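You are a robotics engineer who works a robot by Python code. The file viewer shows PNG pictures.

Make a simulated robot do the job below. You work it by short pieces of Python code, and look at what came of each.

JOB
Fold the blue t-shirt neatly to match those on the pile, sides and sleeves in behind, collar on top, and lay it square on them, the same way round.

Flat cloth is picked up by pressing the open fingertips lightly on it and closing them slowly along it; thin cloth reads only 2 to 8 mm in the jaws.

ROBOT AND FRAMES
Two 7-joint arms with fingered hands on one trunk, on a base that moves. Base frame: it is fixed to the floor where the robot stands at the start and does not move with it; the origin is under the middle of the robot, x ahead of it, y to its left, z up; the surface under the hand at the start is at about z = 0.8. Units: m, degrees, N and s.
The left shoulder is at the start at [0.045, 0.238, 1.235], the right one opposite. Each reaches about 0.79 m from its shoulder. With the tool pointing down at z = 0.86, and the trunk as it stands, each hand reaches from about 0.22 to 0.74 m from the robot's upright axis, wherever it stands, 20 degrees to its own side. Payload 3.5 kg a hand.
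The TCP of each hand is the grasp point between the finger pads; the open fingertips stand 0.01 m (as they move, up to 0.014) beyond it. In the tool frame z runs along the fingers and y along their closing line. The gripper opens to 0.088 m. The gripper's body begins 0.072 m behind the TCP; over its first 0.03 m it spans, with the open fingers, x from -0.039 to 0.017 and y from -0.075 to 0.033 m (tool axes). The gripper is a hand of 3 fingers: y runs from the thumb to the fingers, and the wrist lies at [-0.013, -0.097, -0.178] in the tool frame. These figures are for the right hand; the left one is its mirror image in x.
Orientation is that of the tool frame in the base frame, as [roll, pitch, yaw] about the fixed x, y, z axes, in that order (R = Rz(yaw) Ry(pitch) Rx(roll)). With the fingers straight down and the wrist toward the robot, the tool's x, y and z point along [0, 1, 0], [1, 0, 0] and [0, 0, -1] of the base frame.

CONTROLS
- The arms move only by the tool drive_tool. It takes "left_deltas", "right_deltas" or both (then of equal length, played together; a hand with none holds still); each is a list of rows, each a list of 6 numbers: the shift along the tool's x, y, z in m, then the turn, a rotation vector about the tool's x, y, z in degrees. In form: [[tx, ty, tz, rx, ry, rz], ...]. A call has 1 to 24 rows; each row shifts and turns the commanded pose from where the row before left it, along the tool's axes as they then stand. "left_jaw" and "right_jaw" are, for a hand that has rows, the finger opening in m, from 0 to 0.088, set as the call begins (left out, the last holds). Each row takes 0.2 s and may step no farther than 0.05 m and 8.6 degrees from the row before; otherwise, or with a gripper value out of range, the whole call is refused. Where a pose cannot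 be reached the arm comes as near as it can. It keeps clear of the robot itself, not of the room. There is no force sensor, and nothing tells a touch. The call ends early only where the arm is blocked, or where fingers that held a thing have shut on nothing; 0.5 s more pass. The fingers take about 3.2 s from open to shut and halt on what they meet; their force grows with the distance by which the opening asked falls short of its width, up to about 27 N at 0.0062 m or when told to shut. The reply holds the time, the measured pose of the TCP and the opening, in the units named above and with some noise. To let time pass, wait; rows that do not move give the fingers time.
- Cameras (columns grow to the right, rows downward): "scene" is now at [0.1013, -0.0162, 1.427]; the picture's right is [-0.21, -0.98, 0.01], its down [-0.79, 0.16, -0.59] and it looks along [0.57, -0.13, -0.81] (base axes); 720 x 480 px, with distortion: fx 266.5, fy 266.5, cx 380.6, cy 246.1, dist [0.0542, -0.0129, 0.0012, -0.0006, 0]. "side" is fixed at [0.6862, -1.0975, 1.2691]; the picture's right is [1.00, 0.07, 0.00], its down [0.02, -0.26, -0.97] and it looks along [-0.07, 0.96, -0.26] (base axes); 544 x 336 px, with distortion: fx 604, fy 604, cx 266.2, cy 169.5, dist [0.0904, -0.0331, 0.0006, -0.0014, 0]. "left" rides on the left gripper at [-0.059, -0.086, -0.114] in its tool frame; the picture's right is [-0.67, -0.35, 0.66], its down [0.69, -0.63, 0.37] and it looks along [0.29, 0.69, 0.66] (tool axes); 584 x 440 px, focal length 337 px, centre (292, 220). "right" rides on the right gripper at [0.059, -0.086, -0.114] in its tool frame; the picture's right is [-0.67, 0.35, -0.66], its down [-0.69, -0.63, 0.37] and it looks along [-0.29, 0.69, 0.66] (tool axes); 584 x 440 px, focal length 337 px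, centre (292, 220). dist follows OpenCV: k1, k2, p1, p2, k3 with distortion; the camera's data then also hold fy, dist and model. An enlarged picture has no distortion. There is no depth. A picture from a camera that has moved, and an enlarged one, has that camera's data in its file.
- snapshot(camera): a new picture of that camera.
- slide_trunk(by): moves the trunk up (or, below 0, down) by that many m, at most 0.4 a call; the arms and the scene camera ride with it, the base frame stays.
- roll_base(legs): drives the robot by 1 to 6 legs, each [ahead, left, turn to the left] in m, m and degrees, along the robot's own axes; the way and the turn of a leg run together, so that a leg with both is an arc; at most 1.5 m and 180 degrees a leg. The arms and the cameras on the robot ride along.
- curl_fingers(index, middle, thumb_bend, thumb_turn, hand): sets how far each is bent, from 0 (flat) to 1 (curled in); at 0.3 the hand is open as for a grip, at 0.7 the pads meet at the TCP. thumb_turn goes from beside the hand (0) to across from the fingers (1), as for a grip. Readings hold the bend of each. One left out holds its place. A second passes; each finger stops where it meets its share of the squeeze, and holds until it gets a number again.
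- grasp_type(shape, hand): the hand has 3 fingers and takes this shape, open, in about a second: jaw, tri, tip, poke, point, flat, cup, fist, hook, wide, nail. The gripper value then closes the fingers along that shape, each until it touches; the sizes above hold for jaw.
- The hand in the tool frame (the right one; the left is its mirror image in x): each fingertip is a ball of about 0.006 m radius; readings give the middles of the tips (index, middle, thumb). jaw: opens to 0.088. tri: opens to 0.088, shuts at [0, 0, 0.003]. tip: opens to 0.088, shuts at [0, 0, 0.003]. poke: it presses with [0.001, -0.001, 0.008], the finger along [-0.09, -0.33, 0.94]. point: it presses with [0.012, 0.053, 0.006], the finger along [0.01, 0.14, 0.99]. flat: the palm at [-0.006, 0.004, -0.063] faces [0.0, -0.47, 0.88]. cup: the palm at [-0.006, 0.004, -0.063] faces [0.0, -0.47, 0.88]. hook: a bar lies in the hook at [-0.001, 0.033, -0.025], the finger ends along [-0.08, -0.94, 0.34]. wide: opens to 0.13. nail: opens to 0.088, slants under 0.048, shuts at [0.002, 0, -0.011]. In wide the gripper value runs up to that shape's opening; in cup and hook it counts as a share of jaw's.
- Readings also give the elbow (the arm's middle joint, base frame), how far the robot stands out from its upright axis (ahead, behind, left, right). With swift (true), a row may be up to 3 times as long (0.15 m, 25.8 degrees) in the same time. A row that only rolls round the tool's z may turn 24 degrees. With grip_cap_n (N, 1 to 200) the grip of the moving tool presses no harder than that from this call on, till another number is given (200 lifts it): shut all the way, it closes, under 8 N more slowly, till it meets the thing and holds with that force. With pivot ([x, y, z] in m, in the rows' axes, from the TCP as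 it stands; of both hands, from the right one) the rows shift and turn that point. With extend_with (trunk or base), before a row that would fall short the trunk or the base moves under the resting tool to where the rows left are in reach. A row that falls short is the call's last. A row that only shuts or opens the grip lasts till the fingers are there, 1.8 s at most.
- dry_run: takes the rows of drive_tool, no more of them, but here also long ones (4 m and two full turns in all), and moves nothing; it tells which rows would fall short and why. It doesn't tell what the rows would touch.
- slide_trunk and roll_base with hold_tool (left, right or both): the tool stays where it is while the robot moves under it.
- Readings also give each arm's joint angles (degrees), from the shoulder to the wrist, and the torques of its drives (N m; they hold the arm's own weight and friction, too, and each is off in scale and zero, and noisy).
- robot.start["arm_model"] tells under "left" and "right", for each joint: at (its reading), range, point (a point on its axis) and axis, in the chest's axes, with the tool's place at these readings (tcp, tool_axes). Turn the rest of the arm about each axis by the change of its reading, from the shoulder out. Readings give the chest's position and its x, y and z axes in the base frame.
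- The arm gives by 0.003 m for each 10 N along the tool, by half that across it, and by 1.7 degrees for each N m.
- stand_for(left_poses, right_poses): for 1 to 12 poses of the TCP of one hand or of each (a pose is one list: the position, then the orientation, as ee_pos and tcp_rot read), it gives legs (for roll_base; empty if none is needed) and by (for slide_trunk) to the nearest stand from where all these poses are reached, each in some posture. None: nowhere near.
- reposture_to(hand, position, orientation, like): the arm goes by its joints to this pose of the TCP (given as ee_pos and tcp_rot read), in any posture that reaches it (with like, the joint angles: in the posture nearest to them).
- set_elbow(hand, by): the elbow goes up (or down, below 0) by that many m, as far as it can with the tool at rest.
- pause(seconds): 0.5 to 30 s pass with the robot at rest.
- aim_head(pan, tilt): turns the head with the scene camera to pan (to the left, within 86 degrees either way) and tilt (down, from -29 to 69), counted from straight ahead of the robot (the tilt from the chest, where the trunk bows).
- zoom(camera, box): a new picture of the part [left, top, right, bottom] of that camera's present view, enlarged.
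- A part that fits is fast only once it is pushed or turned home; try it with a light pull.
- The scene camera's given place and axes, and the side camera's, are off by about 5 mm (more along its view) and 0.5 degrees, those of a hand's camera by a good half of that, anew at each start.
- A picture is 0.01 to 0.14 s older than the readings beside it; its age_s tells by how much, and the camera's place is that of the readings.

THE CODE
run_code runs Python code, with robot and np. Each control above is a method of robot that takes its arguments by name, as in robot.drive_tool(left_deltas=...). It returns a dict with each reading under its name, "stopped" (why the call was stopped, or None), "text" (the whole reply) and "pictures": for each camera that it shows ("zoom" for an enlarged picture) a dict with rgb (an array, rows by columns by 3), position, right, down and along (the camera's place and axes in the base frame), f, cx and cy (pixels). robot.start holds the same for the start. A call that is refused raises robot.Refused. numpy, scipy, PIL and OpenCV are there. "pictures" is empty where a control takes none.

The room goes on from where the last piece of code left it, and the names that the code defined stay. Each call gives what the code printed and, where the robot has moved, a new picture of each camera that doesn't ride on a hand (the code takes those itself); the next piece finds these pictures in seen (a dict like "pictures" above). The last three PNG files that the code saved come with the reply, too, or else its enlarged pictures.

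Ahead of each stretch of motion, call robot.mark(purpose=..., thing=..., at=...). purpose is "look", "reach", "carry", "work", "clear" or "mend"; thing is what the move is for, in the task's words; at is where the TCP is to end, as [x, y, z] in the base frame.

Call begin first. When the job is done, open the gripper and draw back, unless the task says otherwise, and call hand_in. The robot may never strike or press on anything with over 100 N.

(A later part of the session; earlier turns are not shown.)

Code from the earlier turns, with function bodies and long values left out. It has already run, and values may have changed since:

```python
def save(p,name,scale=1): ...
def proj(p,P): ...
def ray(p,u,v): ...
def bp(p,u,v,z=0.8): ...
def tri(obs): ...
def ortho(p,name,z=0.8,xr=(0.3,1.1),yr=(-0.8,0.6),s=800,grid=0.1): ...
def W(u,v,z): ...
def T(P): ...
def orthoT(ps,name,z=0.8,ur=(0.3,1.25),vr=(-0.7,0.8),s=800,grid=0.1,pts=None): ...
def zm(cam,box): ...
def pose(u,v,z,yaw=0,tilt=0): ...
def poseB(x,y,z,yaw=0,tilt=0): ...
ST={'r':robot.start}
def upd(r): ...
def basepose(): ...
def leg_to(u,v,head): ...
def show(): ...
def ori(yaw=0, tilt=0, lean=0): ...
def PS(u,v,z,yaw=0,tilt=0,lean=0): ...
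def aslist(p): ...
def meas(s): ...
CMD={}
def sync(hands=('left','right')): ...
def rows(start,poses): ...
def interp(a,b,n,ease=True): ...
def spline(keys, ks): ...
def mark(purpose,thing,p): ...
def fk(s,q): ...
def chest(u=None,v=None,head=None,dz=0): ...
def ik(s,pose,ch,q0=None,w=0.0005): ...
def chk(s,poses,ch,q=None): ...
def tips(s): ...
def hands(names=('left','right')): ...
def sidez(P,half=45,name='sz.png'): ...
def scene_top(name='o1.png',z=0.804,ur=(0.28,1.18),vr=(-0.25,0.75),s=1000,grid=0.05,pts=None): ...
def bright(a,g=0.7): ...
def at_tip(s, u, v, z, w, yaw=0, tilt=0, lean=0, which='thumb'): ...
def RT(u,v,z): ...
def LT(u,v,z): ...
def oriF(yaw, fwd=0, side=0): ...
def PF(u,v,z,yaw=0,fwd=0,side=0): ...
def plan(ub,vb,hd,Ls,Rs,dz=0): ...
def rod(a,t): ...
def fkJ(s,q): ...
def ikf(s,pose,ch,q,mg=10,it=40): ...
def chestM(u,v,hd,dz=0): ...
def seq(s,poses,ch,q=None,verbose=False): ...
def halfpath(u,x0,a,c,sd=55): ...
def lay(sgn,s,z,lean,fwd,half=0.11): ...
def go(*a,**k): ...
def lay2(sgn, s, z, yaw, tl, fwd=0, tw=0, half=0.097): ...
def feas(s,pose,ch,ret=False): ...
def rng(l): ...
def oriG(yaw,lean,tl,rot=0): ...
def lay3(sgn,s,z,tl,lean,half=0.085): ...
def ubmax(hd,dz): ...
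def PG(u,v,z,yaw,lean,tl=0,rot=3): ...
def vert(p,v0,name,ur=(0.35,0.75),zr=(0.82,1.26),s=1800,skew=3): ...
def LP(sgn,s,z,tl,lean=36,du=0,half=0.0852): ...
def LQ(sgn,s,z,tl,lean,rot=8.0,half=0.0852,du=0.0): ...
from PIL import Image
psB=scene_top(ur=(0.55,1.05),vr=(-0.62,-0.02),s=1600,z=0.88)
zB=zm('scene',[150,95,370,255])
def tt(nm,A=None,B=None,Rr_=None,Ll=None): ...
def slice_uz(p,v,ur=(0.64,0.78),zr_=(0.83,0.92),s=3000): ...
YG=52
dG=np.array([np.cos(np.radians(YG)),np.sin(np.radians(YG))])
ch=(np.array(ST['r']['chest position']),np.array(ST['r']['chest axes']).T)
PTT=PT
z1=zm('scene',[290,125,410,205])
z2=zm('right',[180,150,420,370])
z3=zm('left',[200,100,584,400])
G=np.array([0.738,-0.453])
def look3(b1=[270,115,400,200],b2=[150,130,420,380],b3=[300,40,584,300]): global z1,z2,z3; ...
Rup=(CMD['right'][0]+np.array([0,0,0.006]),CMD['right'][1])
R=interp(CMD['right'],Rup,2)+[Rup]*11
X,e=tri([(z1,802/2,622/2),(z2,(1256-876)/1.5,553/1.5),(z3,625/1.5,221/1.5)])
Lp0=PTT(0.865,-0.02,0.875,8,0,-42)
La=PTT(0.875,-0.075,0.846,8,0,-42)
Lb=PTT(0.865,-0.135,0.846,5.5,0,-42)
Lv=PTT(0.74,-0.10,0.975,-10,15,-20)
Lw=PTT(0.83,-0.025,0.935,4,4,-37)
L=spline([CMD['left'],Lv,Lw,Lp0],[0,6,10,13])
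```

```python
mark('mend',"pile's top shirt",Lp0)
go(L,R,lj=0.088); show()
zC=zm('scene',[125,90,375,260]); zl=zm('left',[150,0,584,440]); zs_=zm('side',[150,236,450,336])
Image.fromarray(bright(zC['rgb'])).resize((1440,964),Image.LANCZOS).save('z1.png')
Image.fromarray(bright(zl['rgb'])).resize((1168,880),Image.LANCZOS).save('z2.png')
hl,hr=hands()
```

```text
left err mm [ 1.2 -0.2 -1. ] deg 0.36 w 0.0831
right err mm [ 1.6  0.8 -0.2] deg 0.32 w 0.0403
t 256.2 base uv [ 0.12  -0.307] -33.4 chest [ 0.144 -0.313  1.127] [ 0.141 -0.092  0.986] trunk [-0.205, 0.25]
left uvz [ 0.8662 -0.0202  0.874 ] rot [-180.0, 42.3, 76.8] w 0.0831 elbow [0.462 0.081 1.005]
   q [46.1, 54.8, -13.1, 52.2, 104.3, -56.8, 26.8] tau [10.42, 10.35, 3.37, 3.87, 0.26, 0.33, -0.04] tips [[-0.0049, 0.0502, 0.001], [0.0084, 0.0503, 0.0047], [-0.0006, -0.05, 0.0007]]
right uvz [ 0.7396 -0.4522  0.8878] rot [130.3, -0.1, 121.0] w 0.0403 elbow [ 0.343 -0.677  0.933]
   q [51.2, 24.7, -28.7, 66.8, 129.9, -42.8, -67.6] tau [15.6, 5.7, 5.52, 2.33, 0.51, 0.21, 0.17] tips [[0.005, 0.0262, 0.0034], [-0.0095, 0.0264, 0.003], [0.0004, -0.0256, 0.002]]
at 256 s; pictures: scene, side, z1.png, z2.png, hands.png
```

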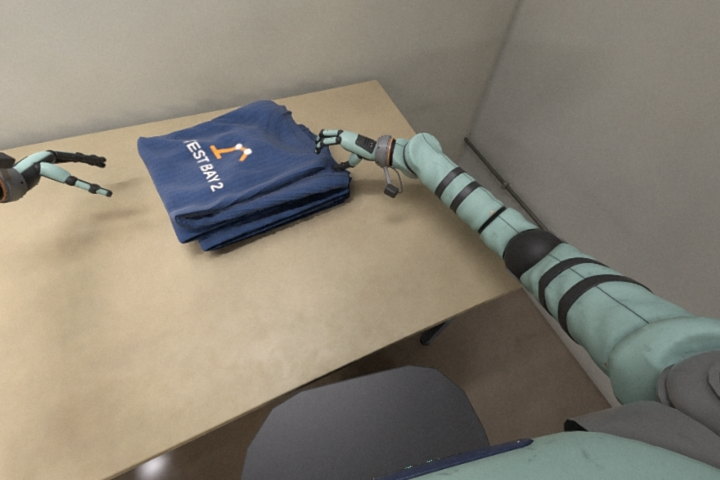

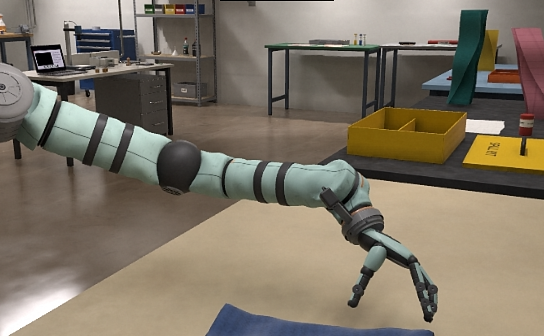

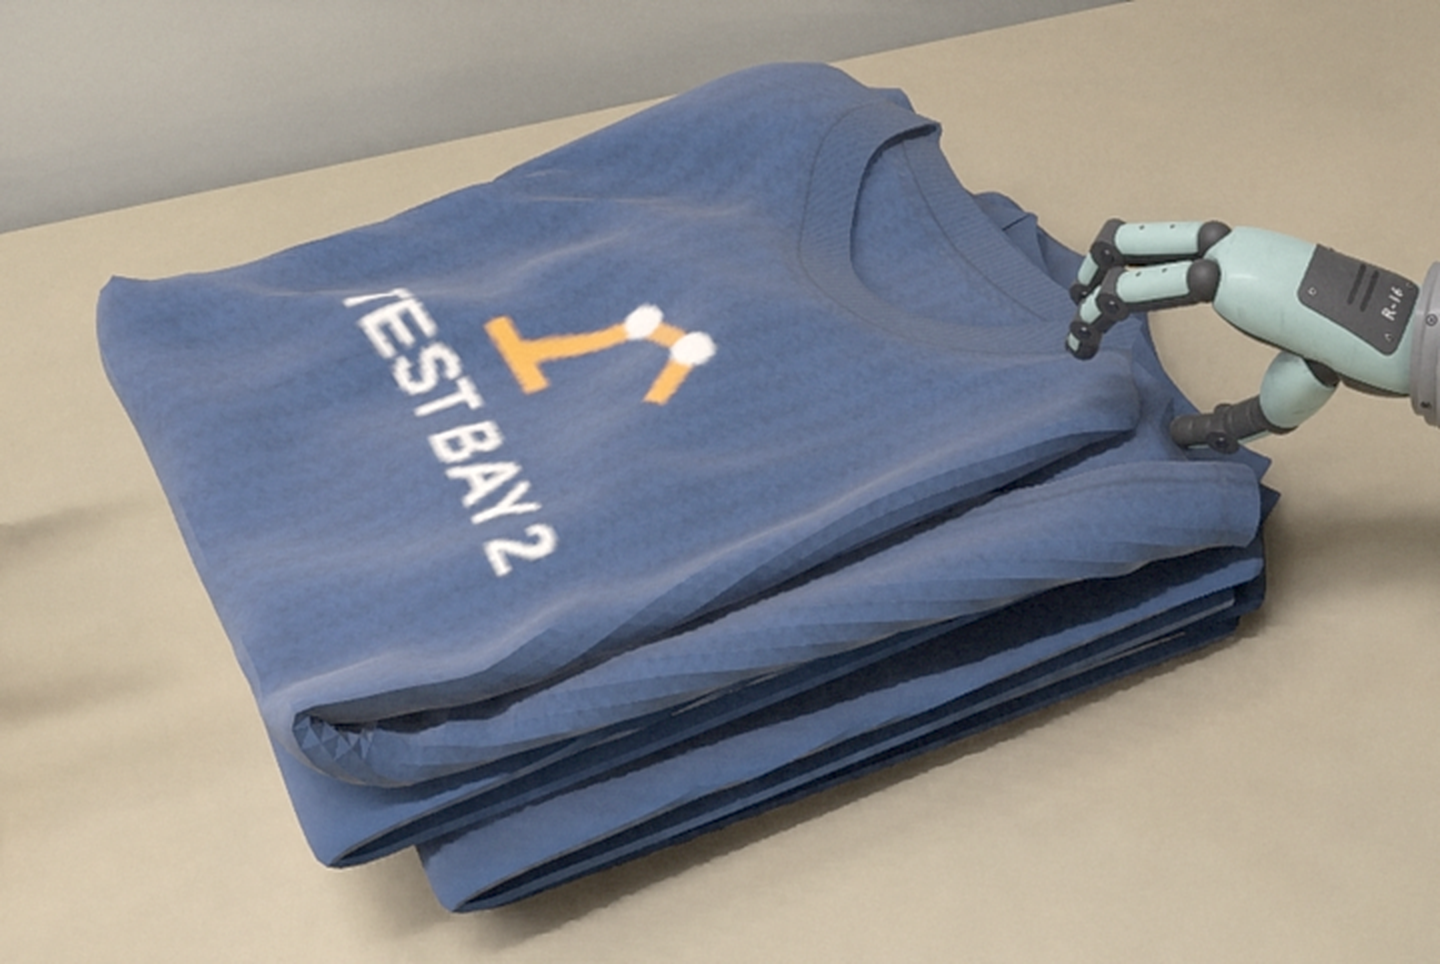

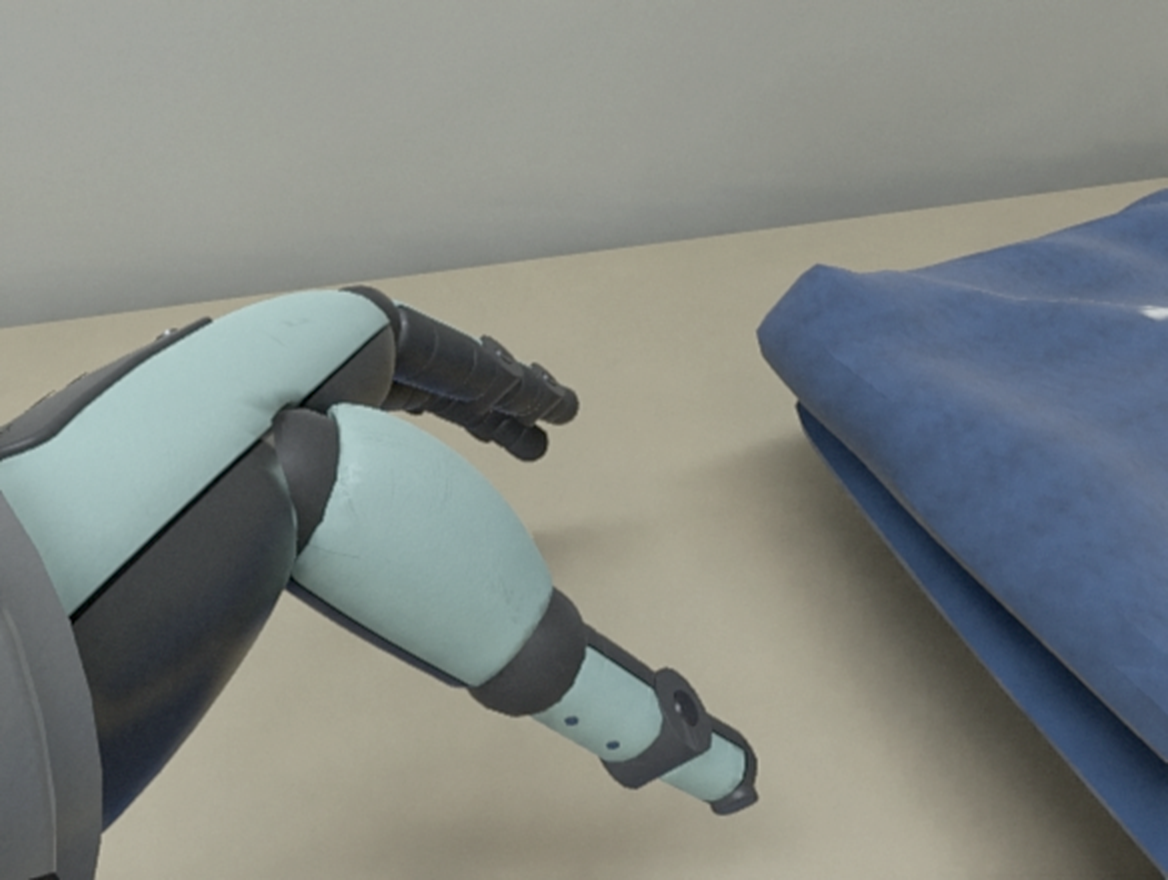

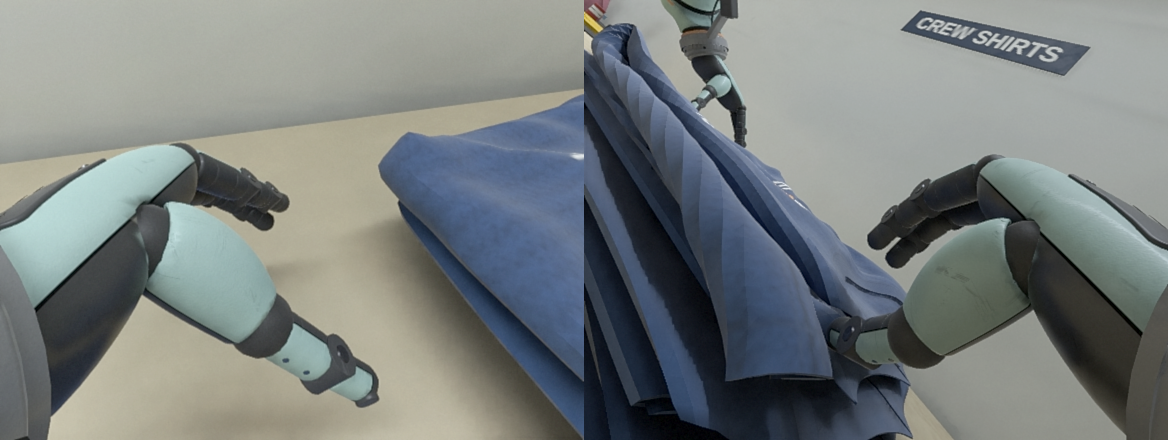

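```python
def q(p,x,y,z): return np.round(T(bp(p,x/2,y/2,z))[:2],4)
n0,n1=q(zB,343,892,0.843),q(zC,335,868,0.843); c0,c1=q(zB,1086,211,0.844),q(zC,1037,213,0.844)
print('near corner',n0,n1,n1-n0,'collar far',c0,c1,c1-c0)
ang=lambda a,b:np.degrees(np.arctan2(*(b-a)[::-1]))
print('turn',ang(n1,c1)-ang(n0,c0), np.linalg.norm(c0-n0),np.linalg.norm(c1-n1))
print('2nd shirt corner',q(zB,385,941,0.825),q(zC,455,912,0.825))
print('slab edge in left cam',[q(zl,x,y,0.843) for x,y in [(797,407),(900,565),(1030,722),(1160,875)]])
X,e=tri([(zC,113/2,276/2),(zl,817/2,265/2)]); print('packet far tip',np.round(T(X),3),e)
print('packet edge',[q(zl,x,y,0.87) for x,y in [(757,335),(900,500),(1160,755)]])
print('2nd collar',q(zC,1272,463,0.826),'3rd',q(zC,1281,494,0.808))
z1=zm('scene',[310,135,380,190]); z2=zm('right',[170,270,350,420])
Image.fromarray(bright(z1['rgb'],0.6)).resize((1440,964),Image.LANCZOS).save('z1.png')
Image.fromarray(bright(z2['rgb'],0.6)).resize((1168,880),Image.LANCZOS).save('z2.png')
```

```text
near corner [ 0.6533 -0.1581] [ 0.6639 -0.1314] [0.0106 0.0267] collar far [ 0.8913 -0.488 ] [ 0.9133 -0.4545] [0.022  0.0335]
turn 1.8566130138637007 0.40678988433833996 0.4081592458832704
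2nd shirt corner [ 0.643  -0.1611] [ 0.6441 -0.1594]
slab edge in left cam [array([ 0.9395, -0.1052]), array([ 0.8701, -0.1026]), array([ 0.8238, -0.107 ]), array([ 0.7919, -0.1106])]
packet far tip [ 0.937 -0.1    0.897] [array([-2.2, -3.6]), array([0.3, 4.6])]
packet edge [array([ 0.9485, -0.09  ]), array([ 0.8718, -0.0952]), array([ 0.8052, -0.1063])]
2nd collar [ 0.74   -0.5043] 3rd [ 0.7383 -0.5068]
at 256 s; pictures: z1.png, z2.png
```

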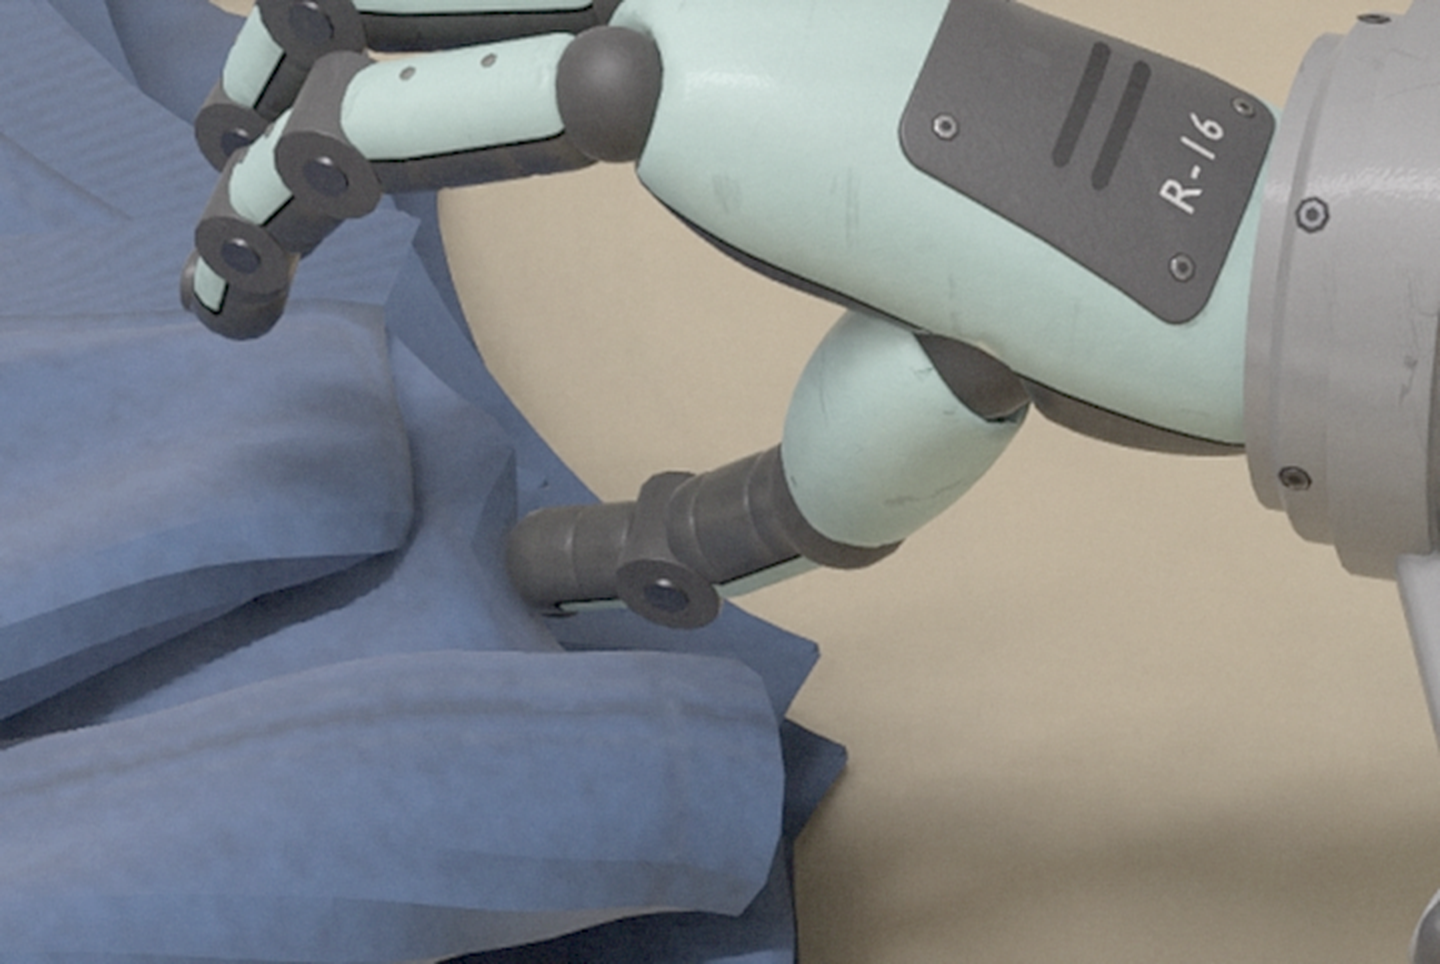

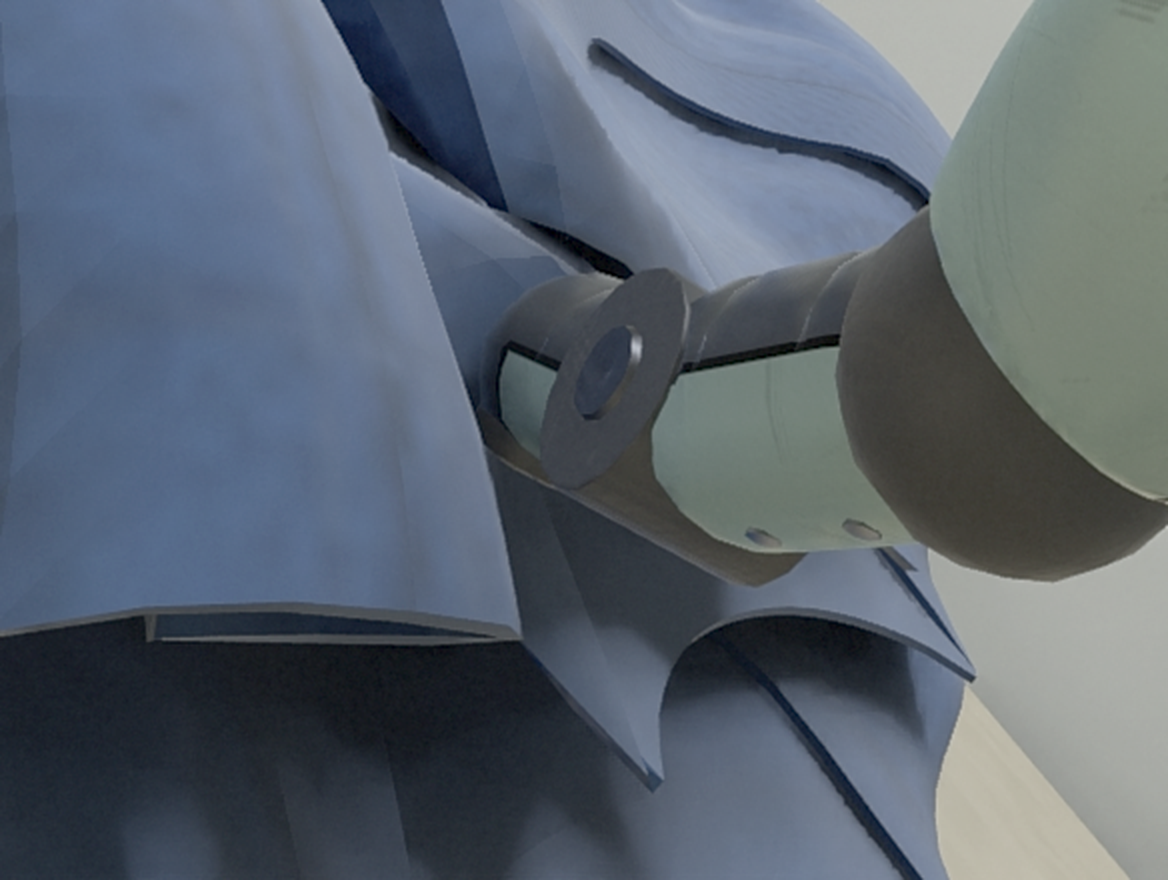

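```python
S0=np.array([0.877,-0.095]); S1=np.array([0.8674,-0.1287])
def LPu(t,z=0.846): return PTT(*(S0+t*(S1-S0)),z,9.4-1.9*max(t,0),0,-42)
L=spline([CMD['left'],PTT(0.878,-0.062,0.85,9.4,0,-42),LPu(-0.25),LPu(0.55)],[0,3,6,13])
Rb=PTT(*(G-0.075*dG),0.897,YG,50)
R=interp(CMD['right'],Rb,5)+[Rb]*8
mark('mend',"pile's top shirt",LPu(1))
go(L,R)
def slab():
    global zD,zl
    zD=zm('scene',[125,90,375,260]); zl=zm('left',[150,0,584,440])
    Image.fromarray(bright(zD['rgb'])).resize((1440,964),Image.LANCZOS).save('z1.png')
    Image.fromarray(bright(zl['rgb'])).resize((1168,880),Image.LANCZOS).save('z2.png')
slab(); print([np.round(T(t),4) for t in tips('left')])
```

```text
left err mm [ 0.5  0.1 -0.9] deg 0.11 w 0.08
right err mm [1.1 0.9 0.1] deg 0.32 w 0.0403
[array([ 0.9225, -0.1104,  0.8476]), array([ 0.9215, -0.103 ,  0.8359]), array([ 0.8237, -0.1219,  0.845 ])]
at 259 s; pictures: scene, side, z1.png, z2.png
```

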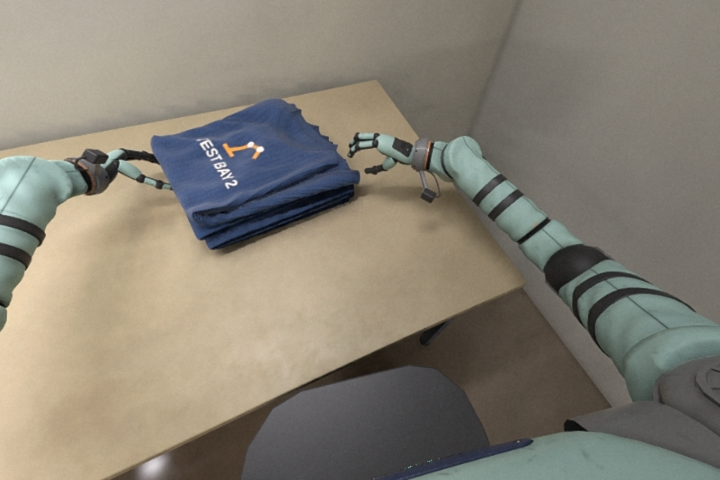

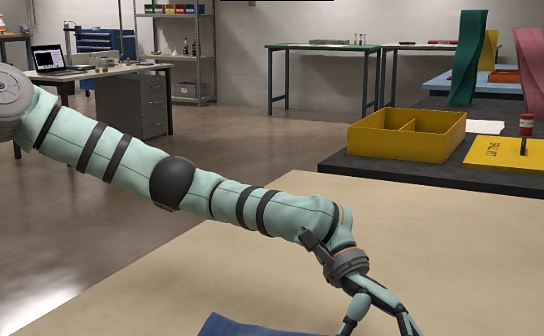

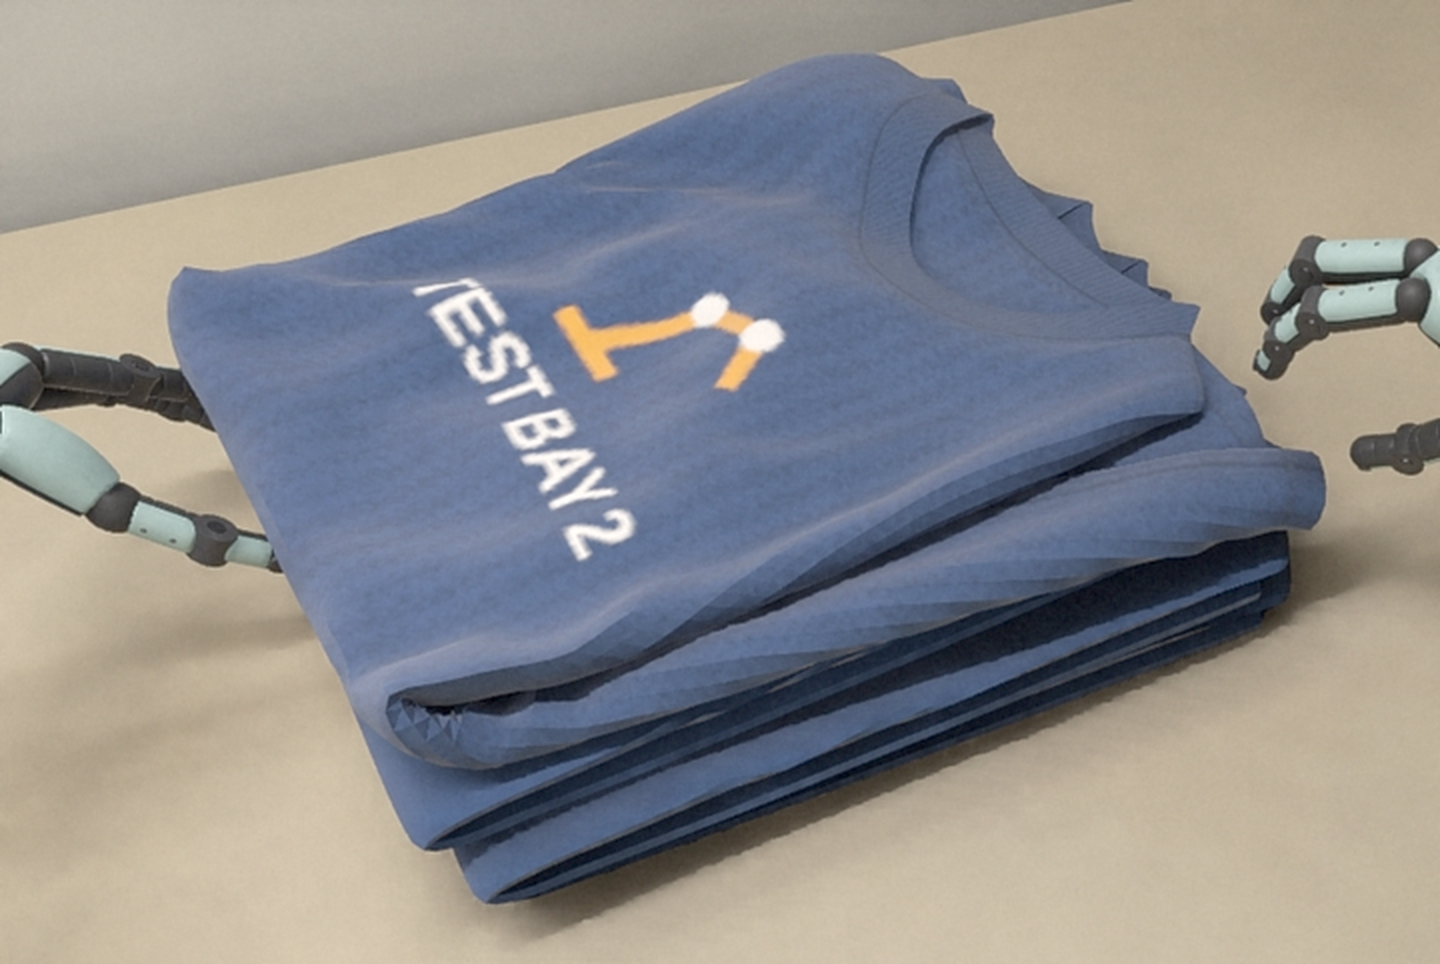

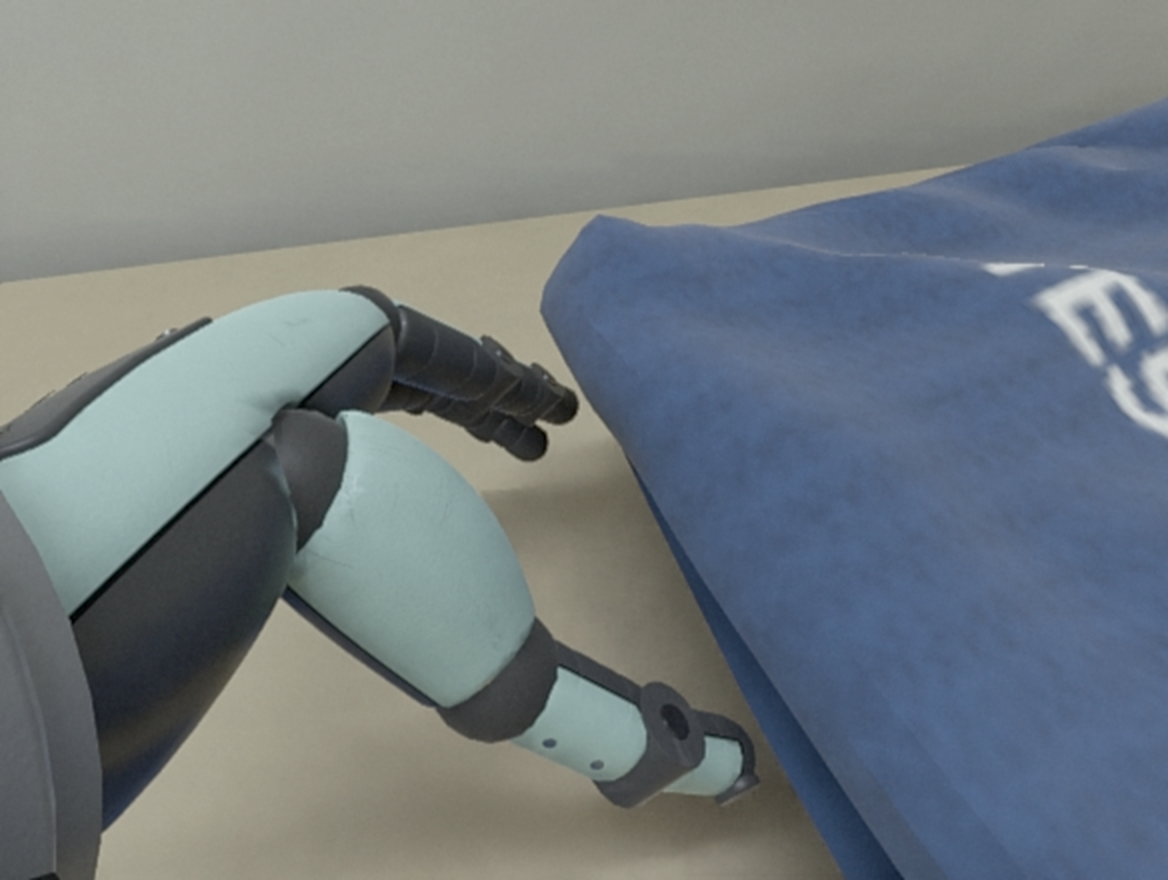

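```python
n2,c2=q(zD,432,851,0.843),q(zD,1091,204,0.844)
print('top near corner',n2,n2-n0,'collar far',c2,c2-c0,'turn',ang(n2,c2)-ang(n0,c0))
print('2nd corner',q(zD,490,904,0.825),'2nd far collar',q(zD,1148,261,0.826))
orthoT(psB,'o1.png',z=0.82,ur=(0.58,0.78),vr=(-0.56,-0.08),s=3000,grid=0.05)
psD=scene_top(name='o2.png',ur=(0.58,0.78),vr=(-0.56,-0.08),s=3000,z=0.82)
a=np.array(Image.open('o1.png')); b=np.array(Image.open('o2.png'))
Image.fromarray(bright(np.vstack([a,b]),0.6)).save('o3.png')
zr=zm('right',[0,0,440,440]); Image.fromarray(bright(zr['rgb'],0.6)).resize((1168,880),Image.LANCZOS).save('z2.png')
import os; os.remove('o1.png'); os.remove('o2.png')
```

```text
top near corner [ 0.6584 -0.1626] [ 0.0051 -0.0045] collar far [ 0.9104 -0.48  ] [0.0191 0.008 ] turn 2.6400094585994367
2nd corner [ 0.6427 -0.1712] 2nd far collar [ 0.8852 -0.497 ]
at 261 s; pictures: o3.png, z2.png
```

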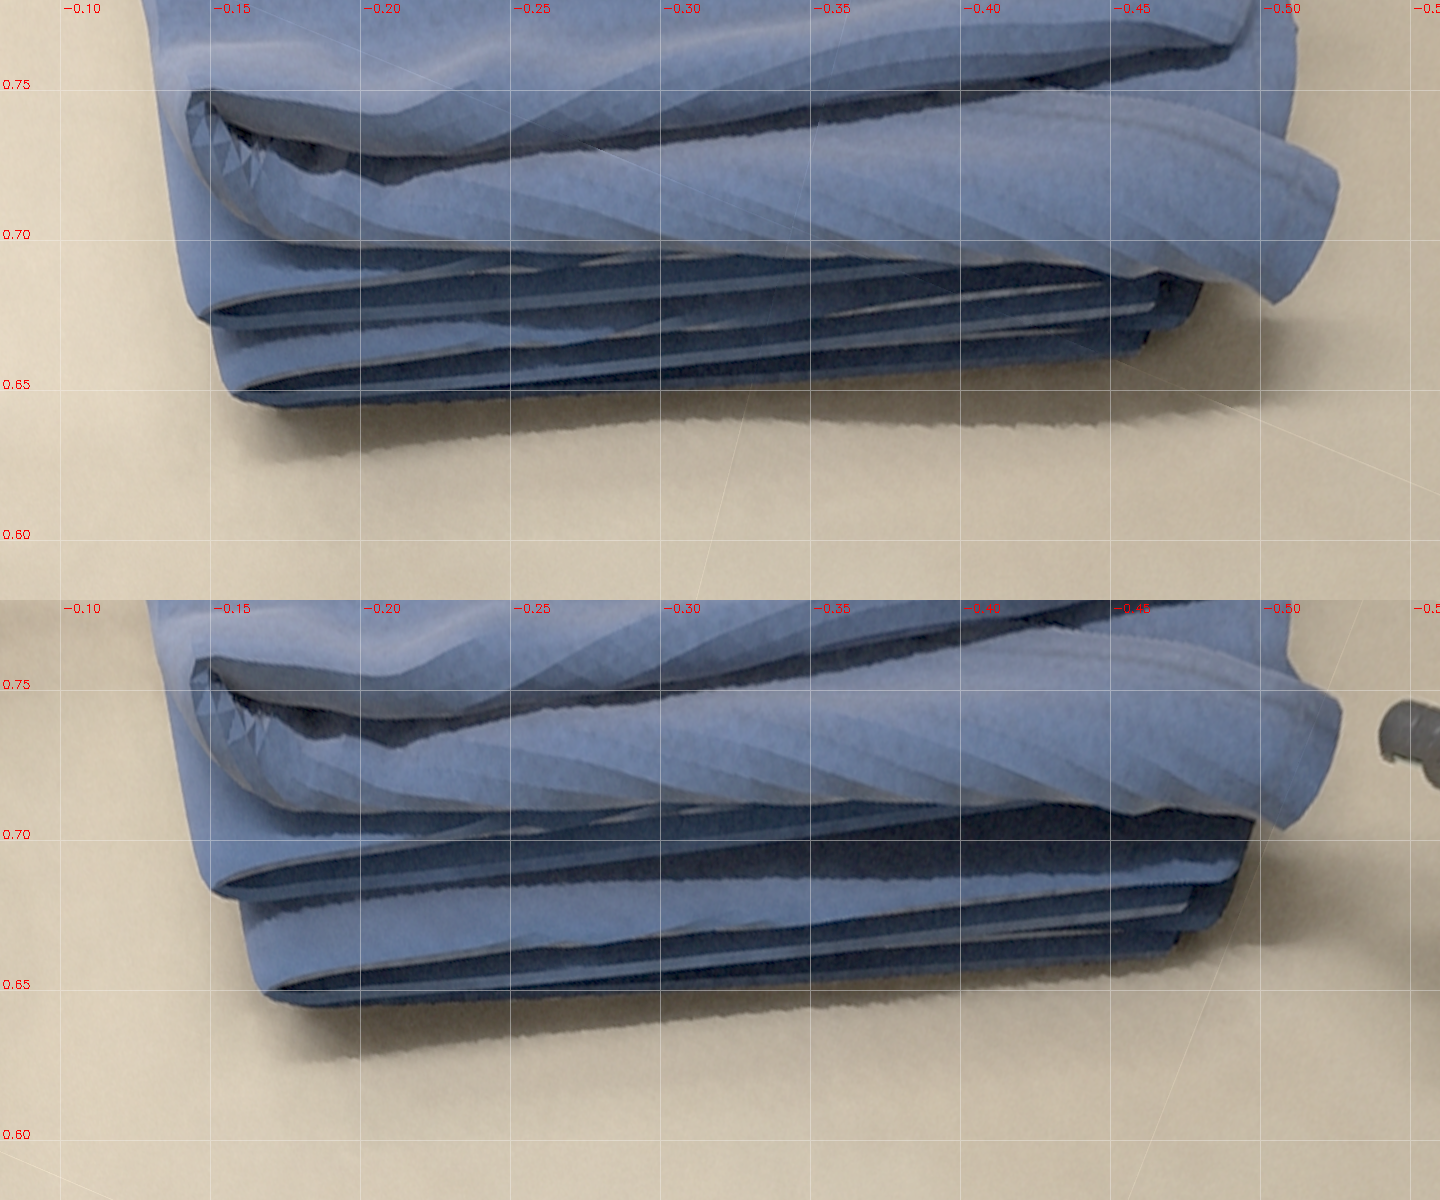

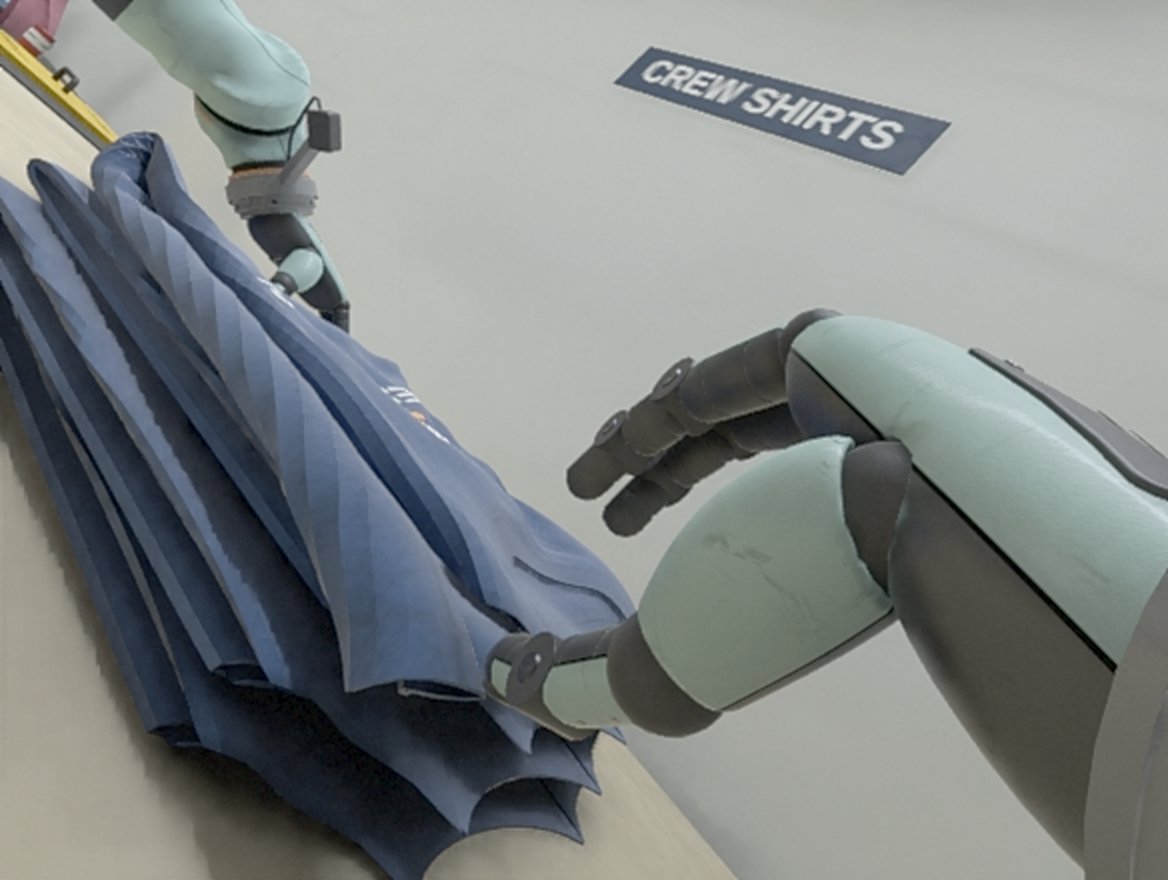

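```python
cur=T(CMD['left'][0]); print(cur)
Lq=PTT(cur[0]-0.002,cur[1]-0.011,0.8485,6.2,0,-42)
mark('mend',"pile's top shirt",Lq)
go(interp(CMD['left'],Lq,4),None)
slab(); print([np.round(T(t),4) for t in tips('left')])
# track the marks
zD0=None
```

```text
[ 0.87172  -0.113535  0.846   ]
left err mm [ 0.6 -0.2 -1.2] deg 0.22 w 0.088
[array([ 0.9207, -0.1236,  0.8499]), array([ 0.92  , -0.1162,  0.8382]), array([ 0.8211, -0.1302,  0.8462])]
at 263 s; pictures: scene, side, z1.png, z2.png
```

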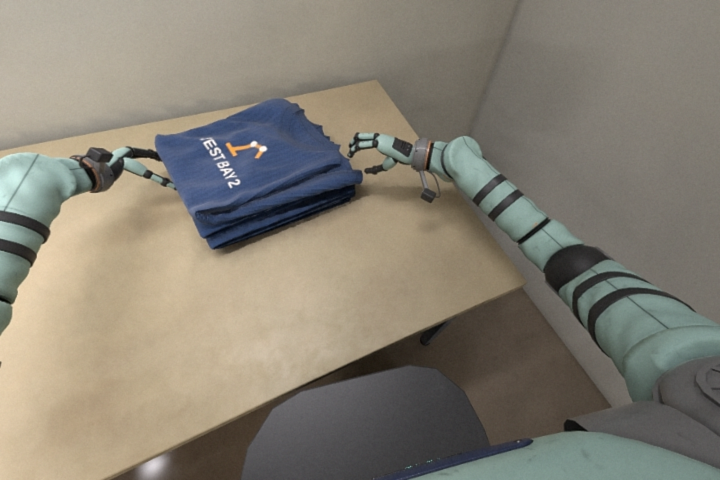

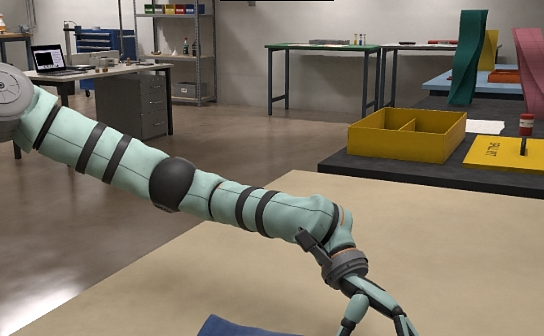

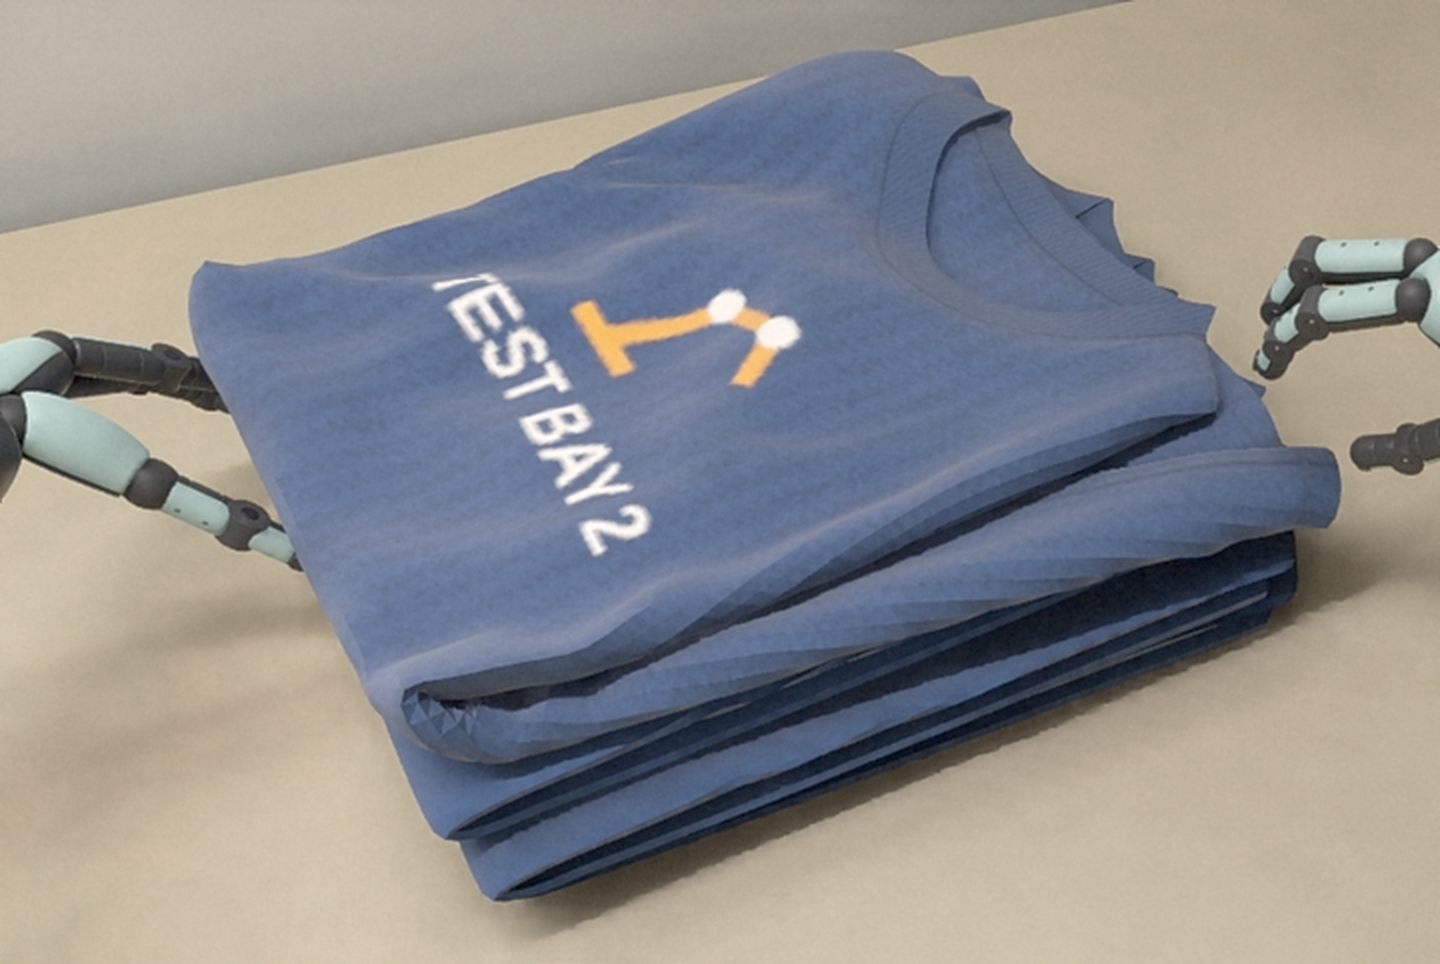

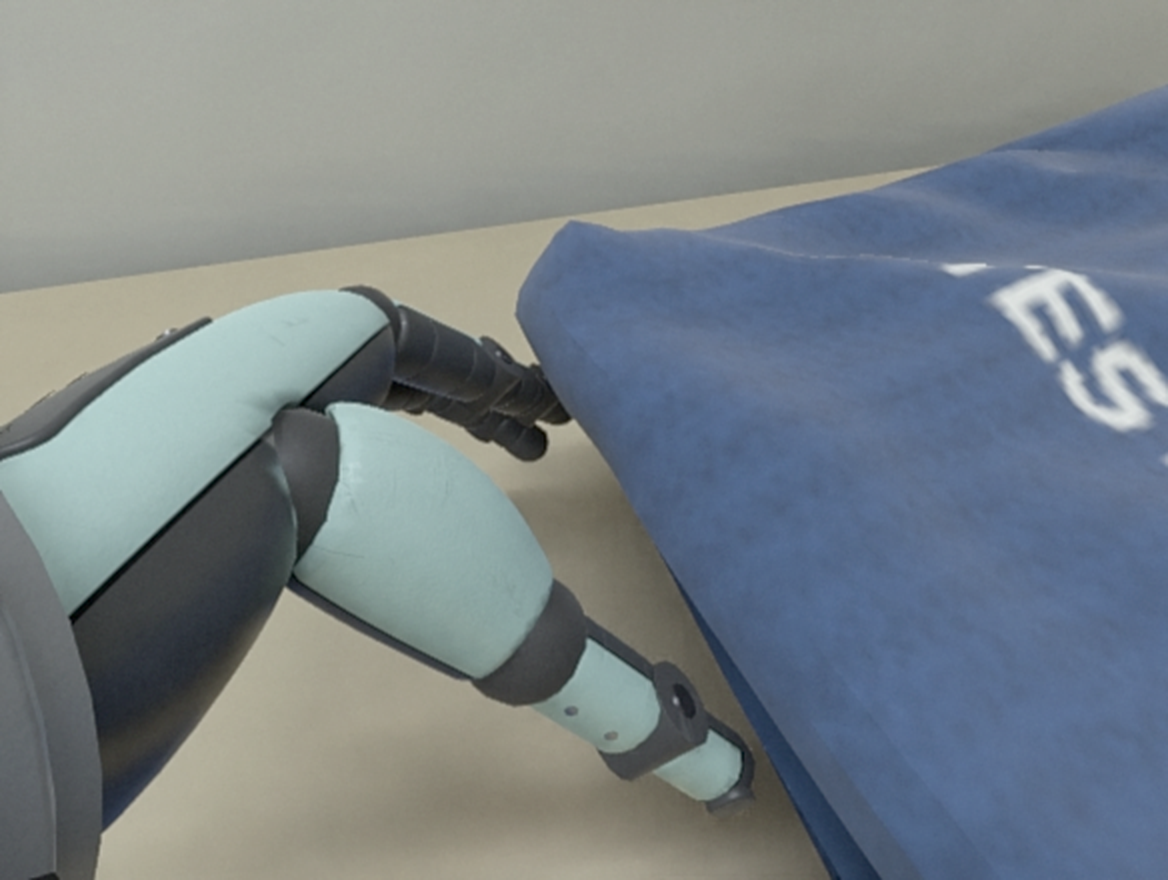

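```python
n3,c3=q(zD,450,840,0.843),q(zD,1113,200,0.844)
print('top near corner',n3,n3-n0,'collar far',c3,c3-c0,'turn',ang(n3,c3)-ang(n0,c0))
print('2nd corner',q(zD,498,902,0.825),'2nd far collar',q(zD,1155,261,0.826))
print('my collar',q(zD,1216,306,0.866),q(zD,1010,113,0.873),'shoulder',q(zD,1216,412,0.869),'hem corner',q(zD,1327,527,0.843))
psE=scene_top(name='o1.png',ur=(0.55,1.05),vr=(-0.62,-0.02),s=1600,z=0.878)
zr=zm('right',[0,100,360,440]); Image.fromarray(bright(zr['rgb'],0.6)).resize((1168,880),Image.LANCZOS).save('z2.png')
```

```text
top near corner [ 0.6606 -0.1687] [ 0.0073 -0.0106] collar far [ 0.9095 -0.4904] [ 0.0182 -0.0024] turn 1.9213609682963053
2nd corner [ 0.6424 -0.1739] 2nd far collar [ 0.884  -0.5001]
my collar [ 0.7961 -0.503 ] [ 0.9462 -0.4575] shoulder [ 0.7329 -0.4806] hem corner [ 0.6814 -0.5073]
at 263 s; pictures: o1.png, z2.png
```

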